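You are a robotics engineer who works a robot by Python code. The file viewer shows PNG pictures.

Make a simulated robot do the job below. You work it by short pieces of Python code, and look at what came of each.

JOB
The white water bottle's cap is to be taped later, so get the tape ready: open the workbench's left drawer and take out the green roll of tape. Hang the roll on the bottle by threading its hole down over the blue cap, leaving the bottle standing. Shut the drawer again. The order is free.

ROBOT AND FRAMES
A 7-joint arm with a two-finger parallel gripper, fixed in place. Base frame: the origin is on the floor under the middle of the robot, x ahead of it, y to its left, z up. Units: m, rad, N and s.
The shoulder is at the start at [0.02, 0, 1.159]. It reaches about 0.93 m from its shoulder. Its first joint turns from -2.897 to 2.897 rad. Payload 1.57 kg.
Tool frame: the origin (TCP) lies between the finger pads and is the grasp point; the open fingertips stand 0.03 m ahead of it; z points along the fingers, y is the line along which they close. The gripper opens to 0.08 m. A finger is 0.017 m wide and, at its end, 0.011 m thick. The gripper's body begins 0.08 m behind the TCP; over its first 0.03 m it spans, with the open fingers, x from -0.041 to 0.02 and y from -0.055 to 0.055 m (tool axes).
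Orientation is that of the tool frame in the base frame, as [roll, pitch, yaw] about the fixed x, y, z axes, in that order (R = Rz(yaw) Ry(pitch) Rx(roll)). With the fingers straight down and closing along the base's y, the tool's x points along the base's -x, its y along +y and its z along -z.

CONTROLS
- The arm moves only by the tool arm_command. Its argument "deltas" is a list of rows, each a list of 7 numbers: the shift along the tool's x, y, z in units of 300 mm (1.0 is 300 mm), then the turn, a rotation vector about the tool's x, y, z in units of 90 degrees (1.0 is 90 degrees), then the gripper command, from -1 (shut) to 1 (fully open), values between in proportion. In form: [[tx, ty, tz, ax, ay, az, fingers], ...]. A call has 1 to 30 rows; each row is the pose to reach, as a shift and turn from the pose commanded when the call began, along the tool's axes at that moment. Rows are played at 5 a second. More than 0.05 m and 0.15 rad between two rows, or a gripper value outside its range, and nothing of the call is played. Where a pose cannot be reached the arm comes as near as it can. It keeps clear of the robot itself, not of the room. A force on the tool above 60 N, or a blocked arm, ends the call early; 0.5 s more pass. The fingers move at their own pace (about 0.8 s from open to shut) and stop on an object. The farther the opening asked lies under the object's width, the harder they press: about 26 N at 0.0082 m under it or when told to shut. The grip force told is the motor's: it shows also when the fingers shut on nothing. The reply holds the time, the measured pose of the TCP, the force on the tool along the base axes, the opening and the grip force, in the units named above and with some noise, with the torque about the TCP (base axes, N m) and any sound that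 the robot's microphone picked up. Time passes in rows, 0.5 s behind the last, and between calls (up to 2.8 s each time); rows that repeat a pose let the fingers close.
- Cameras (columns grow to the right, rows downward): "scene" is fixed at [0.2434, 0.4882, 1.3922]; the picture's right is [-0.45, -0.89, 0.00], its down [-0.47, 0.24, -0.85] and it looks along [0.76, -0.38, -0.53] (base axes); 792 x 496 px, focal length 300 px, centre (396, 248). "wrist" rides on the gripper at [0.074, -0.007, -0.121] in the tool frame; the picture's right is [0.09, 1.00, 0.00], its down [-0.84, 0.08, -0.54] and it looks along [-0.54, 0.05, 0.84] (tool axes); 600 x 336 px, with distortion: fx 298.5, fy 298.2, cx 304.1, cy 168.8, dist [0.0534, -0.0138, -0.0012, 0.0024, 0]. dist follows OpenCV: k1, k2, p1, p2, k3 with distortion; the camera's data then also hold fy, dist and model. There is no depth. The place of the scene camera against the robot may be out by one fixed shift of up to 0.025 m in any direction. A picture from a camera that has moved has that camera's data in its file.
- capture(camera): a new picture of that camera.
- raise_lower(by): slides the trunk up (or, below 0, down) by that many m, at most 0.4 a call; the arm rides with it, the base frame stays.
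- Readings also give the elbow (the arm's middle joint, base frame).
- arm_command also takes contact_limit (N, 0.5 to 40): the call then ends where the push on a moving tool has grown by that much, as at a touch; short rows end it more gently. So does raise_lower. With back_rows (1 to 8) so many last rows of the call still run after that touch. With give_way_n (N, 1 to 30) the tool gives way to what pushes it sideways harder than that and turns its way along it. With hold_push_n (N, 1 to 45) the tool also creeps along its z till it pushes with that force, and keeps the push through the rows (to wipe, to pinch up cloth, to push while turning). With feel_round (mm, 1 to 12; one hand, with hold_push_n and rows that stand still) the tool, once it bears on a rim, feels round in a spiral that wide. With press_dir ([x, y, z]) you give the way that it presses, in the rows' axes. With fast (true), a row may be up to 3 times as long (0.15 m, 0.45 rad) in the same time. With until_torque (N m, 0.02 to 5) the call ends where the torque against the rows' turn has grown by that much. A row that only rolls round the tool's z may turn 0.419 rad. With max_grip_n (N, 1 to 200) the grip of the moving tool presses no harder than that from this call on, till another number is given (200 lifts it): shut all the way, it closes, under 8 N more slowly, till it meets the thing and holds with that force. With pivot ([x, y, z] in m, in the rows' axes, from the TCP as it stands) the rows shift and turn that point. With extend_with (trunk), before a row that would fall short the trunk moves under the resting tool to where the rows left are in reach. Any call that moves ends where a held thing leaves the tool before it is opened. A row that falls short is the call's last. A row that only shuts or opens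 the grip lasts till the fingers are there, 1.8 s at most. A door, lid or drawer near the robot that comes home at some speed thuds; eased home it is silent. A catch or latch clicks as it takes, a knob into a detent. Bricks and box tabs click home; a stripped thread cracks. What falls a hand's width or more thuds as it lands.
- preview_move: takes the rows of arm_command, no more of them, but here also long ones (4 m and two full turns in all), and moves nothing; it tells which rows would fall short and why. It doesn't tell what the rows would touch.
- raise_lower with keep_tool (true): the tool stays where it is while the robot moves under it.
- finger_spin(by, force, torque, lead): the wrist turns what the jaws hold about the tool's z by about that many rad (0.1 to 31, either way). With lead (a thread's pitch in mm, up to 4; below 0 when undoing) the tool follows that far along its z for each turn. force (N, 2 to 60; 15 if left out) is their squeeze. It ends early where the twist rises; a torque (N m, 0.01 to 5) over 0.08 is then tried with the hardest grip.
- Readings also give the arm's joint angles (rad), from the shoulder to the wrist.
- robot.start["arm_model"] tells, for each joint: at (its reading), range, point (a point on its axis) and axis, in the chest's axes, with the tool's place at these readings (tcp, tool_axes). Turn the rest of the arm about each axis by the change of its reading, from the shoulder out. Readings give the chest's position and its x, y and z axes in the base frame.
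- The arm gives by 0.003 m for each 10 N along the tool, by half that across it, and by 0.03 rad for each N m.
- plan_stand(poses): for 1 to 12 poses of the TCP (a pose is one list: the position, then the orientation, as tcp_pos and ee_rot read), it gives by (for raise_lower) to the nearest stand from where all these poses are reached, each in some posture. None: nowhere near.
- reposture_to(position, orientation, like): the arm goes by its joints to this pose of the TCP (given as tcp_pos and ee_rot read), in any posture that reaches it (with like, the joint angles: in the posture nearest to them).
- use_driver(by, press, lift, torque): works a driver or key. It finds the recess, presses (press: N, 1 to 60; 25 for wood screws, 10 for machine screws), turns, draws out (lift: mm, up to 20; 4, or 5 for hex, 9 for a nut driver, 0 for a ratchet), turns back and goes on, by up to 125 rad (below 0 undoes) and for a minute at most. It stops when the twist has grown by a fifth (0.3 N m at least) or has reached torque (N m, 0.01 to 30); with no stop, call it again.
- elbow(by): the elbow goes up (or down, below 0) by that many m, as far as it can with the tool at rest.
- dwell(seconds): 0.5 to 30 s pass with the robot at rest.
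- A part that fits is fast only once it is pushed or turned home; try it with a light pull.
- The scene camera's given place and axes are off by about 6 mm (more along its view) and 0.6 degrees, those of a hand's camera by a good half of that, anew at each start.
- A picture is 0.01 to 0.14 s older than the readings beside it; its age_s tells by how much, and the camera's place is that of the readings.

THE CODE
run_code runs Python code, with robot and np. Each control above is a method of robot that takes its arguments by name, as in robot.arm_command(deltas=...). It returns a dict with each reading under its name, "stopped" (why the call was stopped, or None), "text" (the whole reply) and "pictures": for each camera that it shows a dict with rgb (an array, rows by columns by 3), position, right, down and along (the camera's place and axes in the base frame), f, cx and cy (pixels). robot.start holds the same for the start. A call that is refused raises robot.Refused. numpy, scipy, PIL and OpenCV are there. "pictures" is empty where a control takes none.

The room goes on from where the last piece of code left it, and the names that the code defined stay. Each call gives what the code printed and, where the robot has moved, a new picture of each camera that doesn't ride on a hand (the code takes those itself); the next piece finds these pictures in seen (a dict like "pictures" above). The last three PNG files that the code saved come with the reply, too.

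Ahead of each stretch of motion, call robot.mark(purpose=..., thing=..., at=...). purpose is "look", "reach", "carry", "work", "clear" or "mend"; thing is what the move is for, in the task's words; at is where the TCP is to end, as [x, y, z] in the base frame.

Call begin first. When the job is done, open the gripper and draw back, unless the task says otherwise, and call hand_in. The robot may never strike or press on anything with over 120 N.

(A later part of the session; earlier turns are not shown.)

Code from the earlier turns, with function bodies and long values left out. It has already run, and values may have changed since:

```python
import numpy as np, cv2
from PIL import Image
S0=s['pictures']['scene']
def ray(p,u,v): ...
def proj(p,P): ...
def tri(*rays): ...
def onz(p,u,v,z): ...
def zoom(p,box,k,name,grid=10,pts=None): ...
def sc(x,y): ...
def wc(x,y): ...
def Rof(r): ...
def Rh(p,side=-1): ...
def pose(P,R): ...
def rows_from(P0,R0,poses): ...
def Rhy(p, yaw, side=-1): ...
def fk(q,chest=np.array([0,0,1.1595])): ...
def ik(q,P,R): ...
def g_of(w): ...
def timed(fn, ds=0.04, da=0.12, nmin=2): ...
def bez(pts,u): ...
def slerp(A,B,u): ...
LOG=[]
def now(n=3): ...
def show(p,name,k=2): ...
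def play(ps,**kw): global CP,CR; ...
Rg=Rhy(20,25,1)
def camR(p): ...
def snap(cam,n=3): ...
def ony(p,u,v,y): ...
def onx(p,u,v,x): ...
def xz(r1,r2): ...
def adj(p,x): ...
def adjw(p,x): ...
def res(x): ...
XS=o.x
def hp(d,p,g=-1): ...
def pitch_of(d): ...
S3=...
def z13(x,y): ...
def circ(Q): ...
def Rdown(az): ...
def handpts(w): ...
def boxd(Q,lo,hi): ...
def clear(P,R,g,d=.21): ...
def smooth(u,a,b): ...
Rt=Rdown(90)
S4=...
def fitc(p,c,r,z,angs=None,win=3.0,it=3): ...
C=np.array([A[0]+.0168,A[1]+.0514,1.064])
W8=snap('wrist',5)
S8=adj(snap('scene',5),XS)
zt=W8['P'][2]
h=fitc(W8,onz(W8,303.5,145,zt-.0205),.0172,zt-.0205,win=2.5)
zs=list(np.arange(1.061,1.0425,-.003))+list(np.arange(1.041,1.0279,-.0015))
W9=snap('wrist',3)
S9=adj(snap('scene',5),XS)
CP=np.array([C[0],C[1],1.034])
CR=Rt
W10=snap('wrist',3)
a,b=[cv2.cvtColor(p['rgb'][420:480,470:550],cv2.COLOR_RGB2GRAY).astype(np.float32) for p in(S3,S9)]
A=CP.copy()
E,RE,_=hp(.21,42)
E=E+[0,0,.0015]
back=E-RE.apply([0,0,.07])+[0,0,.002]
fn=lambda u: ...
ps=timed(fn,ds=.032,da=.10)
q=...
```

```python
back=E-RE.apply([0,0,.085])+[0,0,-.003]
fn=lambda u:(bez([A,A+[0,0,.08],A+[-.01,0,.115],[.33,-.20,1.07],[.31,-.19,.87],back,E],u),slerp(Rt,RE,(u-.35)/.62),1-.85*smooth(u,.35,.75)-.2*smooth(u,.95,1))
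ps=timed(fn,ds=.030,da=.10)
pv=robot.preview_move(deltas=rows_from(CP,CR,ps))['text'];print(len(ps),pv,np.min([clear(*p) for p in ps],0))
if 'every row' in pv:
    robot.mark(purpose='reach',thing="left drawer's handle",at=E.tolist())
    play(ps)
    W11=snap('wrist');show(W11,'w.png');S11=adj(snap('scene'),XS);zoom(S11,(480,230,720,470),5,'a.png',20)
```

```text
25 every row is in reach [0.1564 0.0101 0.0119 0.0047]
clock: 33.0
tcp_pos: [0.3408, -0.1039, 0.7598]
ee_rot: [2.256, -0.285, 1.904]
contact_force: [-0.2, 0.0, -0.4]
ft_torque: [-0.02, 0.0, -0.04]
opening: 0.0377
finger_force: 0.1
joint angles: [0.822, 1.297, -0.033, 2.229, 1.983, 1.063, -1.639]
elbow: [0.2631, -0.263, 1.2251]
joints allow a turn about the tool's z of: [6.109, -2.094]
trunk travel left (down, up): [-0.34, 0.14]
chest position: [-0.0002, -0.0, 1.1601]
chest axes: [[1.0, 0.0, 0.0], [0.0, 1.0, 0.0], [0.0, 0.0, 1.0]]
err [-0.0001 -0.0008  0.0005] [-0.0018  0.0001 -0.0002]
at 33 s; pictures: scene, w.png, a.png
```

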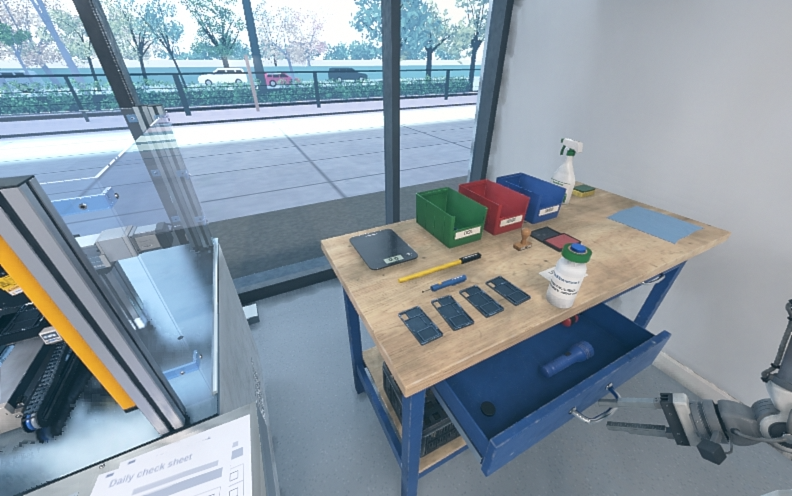

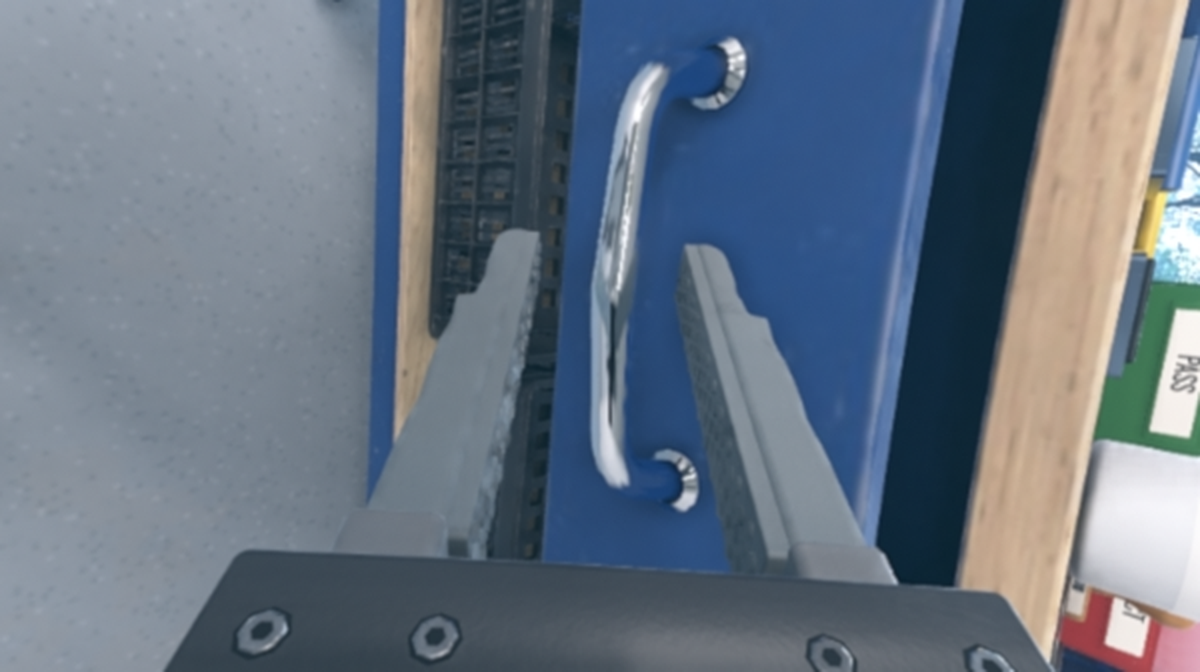

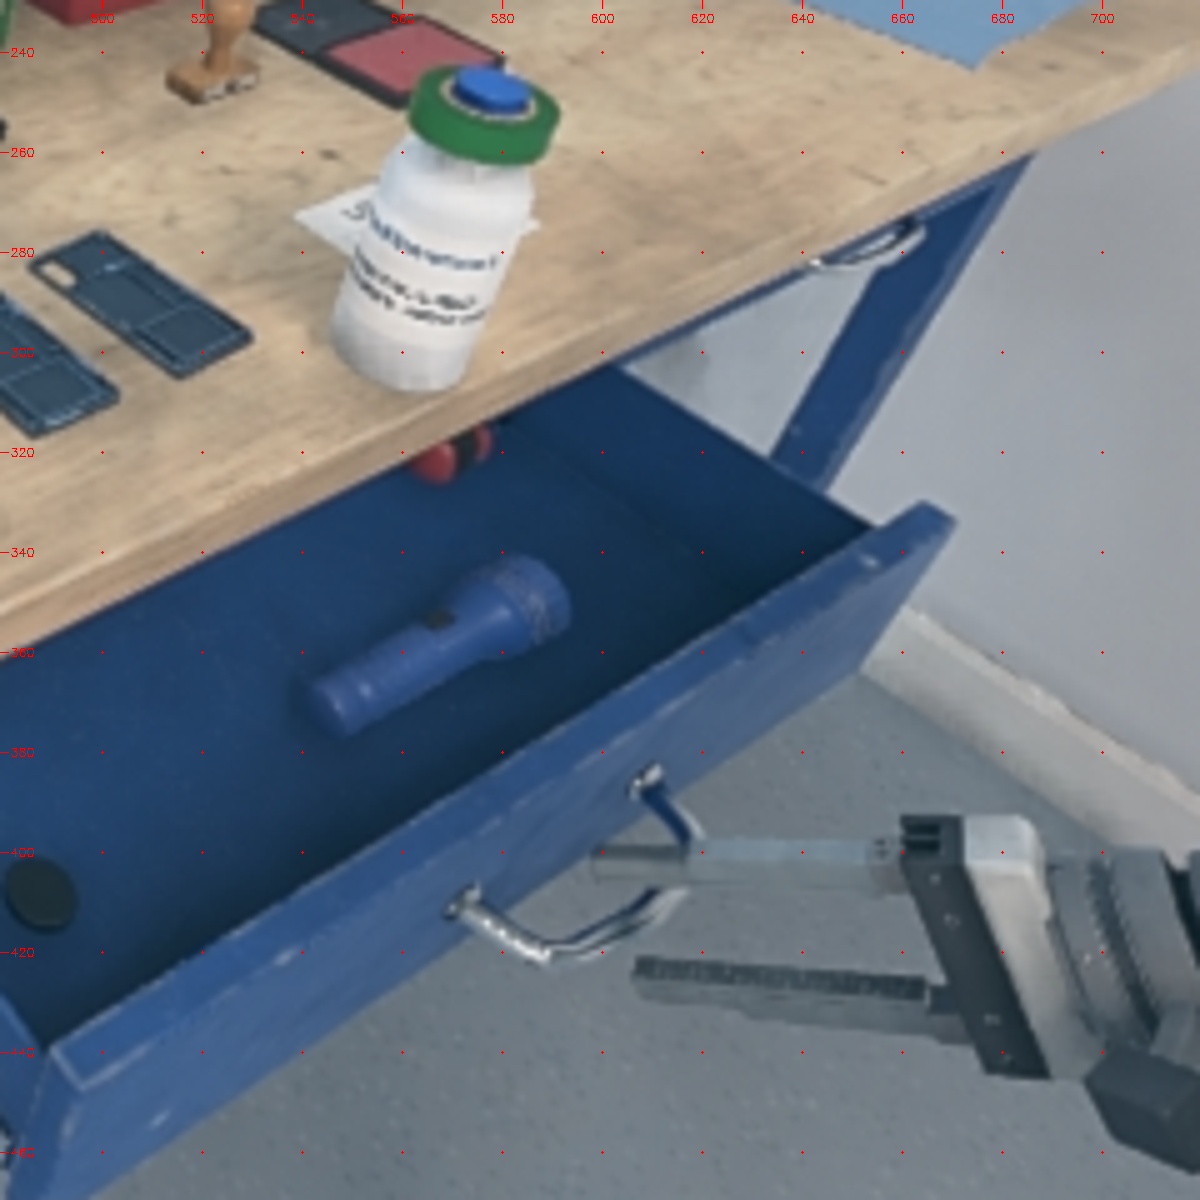

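```python
def hq(d):
    P,R,g=hp(d,pitch_of(d));return (P+[0,0,.0015*min(1,max(d,0)/.21)+.0003],R,g)
ps=[(E,RE,-1)]+timed(lambda u:hq(.21-.198*u),ds=.017)
pv=robot.preview_move(deltas=rows_from(CP,CR,ps))['text'];print(len(ps),pv)
if 'every row' in pv:
    robot.mark(purpose='work',thing="left drawer",at=hq(0)[0].tolist())
    r=play(ps)
    if r['stopped'] is None:
        r=play([hq(d) for d in np.arange(.009,-.0091,-.002)],contact_limit=10)
    W12=snap('wrist');show(W12,'w.png');S12=adj(snap('scene'),XS);zoom(S12,(480,230,720,420),5,'a.png',20)
```

```text
17 every row is in reach
clock: 37.2
tcp_pos: [0.5383, -0.1031, 0.7545]
ee_rot: [1.889, -0.153, 1.979]
contact_force: [-0.1, -3.9, 1.1]
ft_torque: [0.19, 0.11, -0.3]
opening: 0.0114
finger_force: 26.3
joint angles: [0.721, 1.477, 0.178, 1.723, 2.037, 1.119, -1.548]
elbow: [0.296, -0.2343, 1.1604]
joints allow a turn about the tool's z of: [4.712, -2.094]
trunk travel left (down, up): [-0.34, 0.14]
chest position: [0.0, -0.0002, 1.1601]
chest axes: [[1.0, 0.0, -0.0003], [0.0, 1.0, 0.0003], [0.0003, -0.0003, 1.0]]
err [ 0.0015 -0.     -0.0001] [ 0.0075  0.0028 -0.0048]
clock: 39.5
tcp_pos: [0.55, -0.1035, 0.7547]
ee_rot: [1.889, -0.158, 1.98]
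contact_force: [-3.0, -1.0, -0.3]
ft_torque: [0.16, 0.03, -0.11]
opening: 0.0114
finger_force: 25.7
joint angles: [0.71, 1.48, 0.185, 1.689, 2.032, 1.103, -1.517]
elbow: [0.3002, -0.2313, 1.1599]
joints allow a turn about the tool's z of: [4.712, -2.094]
trunk travel left (down, up): [-0.34, 0.14]
chest position: [-0.0002, -0.0001, 1.1601]
chest axes: [[1.0, 0.0, 0.0], [0.0, 1.0, 0.0001], [0.0, -0.0001, 1.0]]
heard: click
stopped in row 9: the force on the tool changed by as much as was asked; the commanded pose now lies on the row's line, as far along as the tool got
** resynced
err [-0.0078 -0.0004  0.0002] [ 0.012   0.0048 -0.0038]
at 39 s; pictures: scene, w.png, a.png
```

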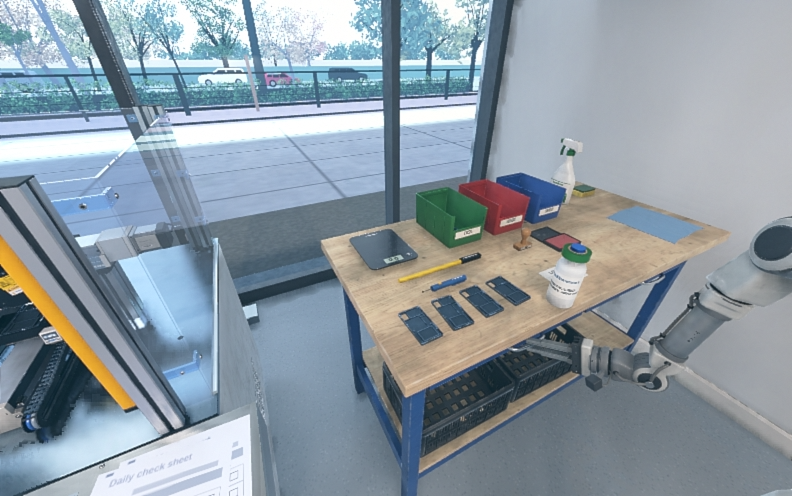

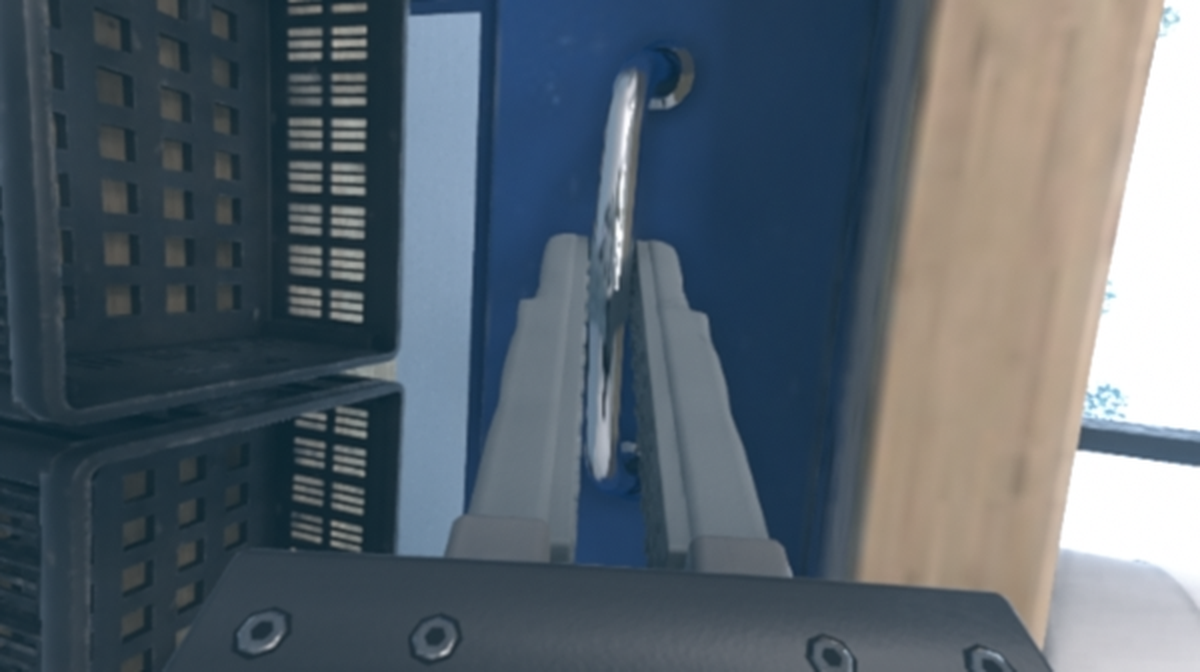

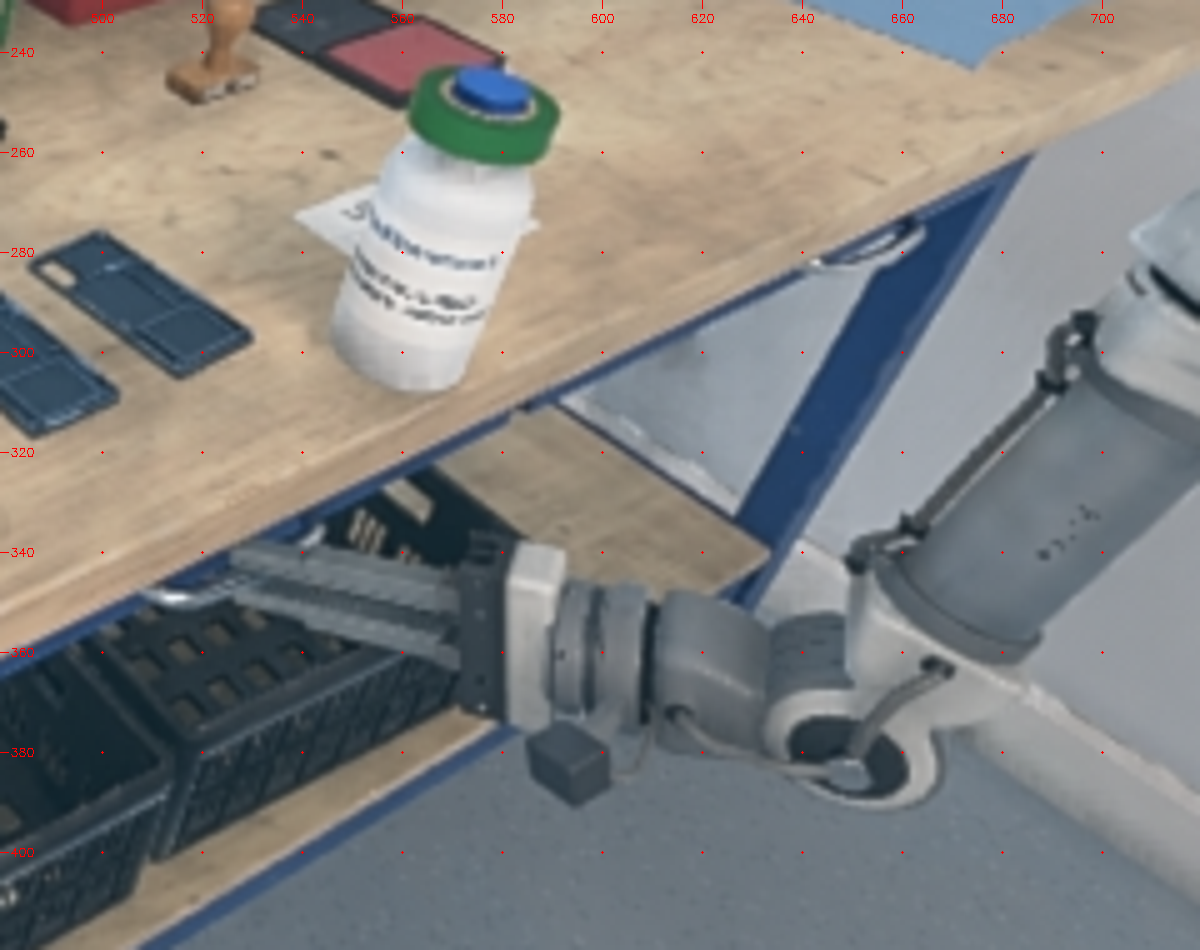

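```python
CR=Rg;A=CP.copy();Z=A-Rg.apply([0,0,.12])+[0,0,.01]
ps=[(A,Rg,-.15)]+timed(lambda u:(bez([A,A-Rg.apply([0,0,.07]),Z],u),Rg,-.15+1.15*smooth(u,.3,.9)),ds=.03)
pv=robot.preview_move(deltas=rows_from(CP,CR,ps))['text'];print(pv)
if 'every row' in pv:
    robot.mark(purpose='clear',thing="left drawer's handle",at=Z.tolist())
    play(ps)
    S13=snap('scene');W13=snap('wrist');show(W13,'w.png')
    im=np.concatenate([p['rgb'][160:420,380:700] for p in(S0,S13)],1)
    Image.fromarray(im).resize((1920,780),Image.LANCZOS).save('a.png')
    zoom(S13,(490,310,580,370),14,'b.png')
```

```text
every row is in reach
clock: 41.5
tcp_pos: [0.4459, -0.1514, 0.8012]
ee_rot: [1.893, -0.141, 1.98]
contact_force: [-0.1, -0.9, -0.1]
ft_torque: [0.03, 0.0, -0.01]
opening: 0.0798
finger_force: 0.0
joint angles: [0.871, 1.326, 0.056, 1.967, 1.885, 1.243, -1.59]
elbow: [0.2512, -0.2722, 1.2142]
joints allow a turn about the tool's z of: [4.538, -1.92]
trunk travel left (down, up): [-0.34, 0.14]
chest position: [-0.0003, -0.0, 1.1601]
chest axes: [[1.0, 0.0, 0.0001], [0.0, 1.0, 0.0], [-0.0001, 0.0, 1.0]]
err [-0.0019  0.0028 -0.0007] [-0.0051  0.0016 -0.0033]
at 42 s; pictures: scene, w.png, a.png, b.png
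```

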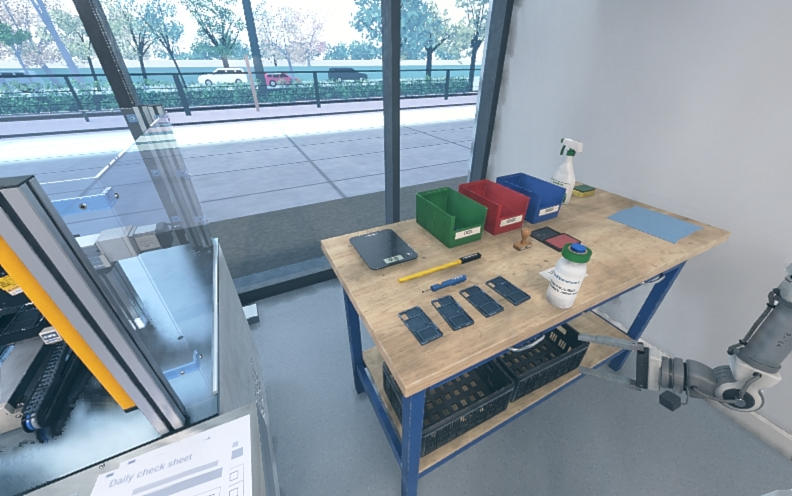

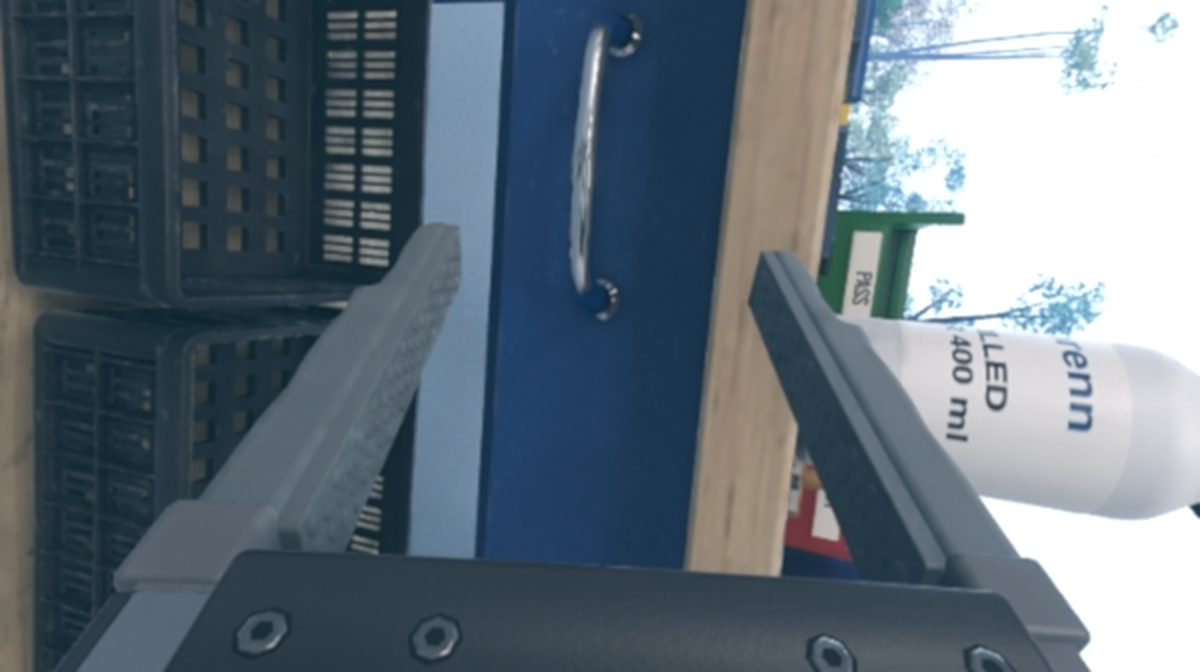

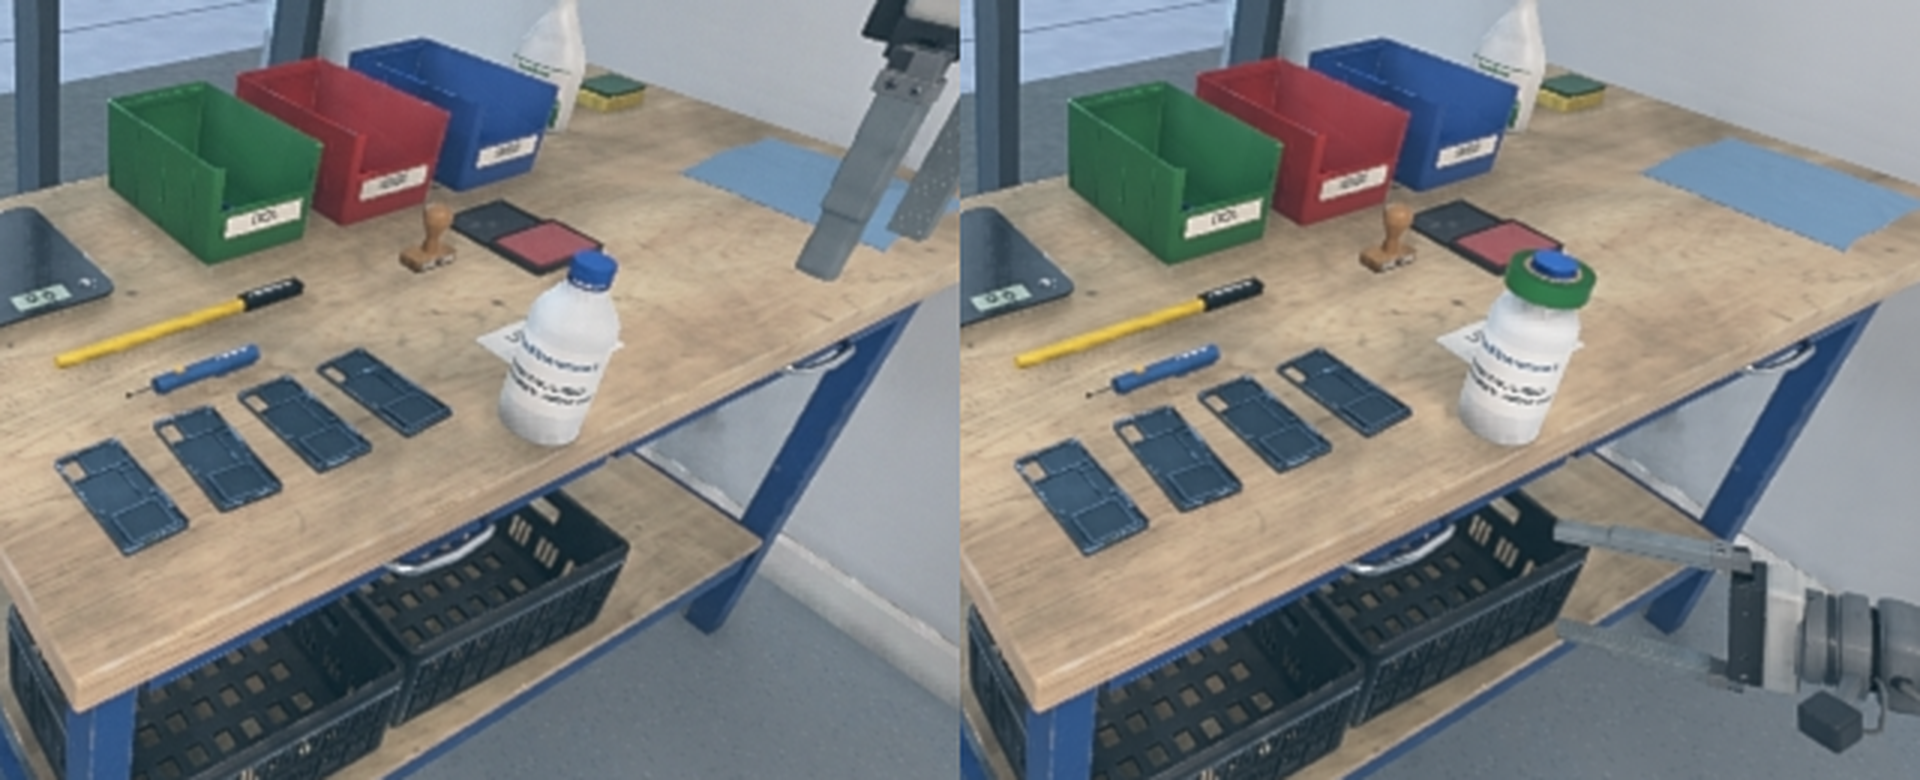

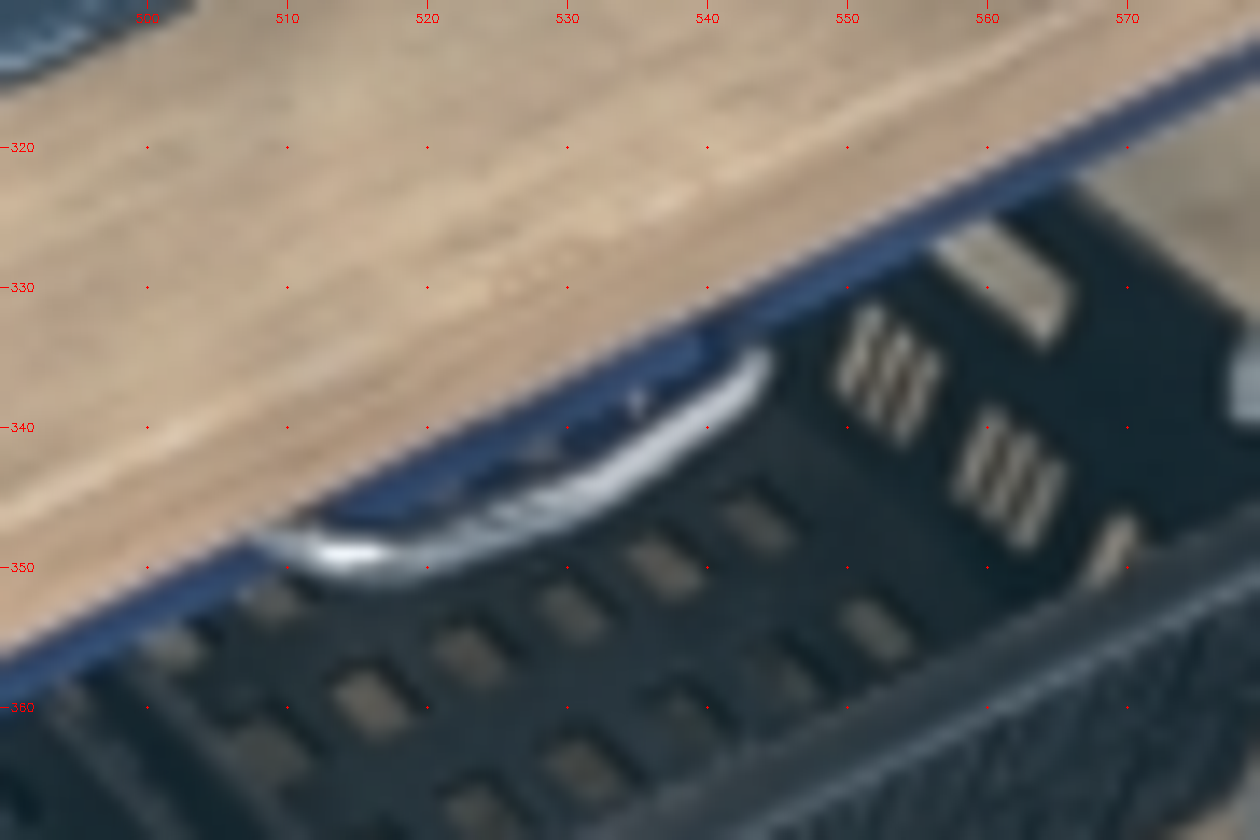

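Request:
hand_in()

```text
Handed in.
```

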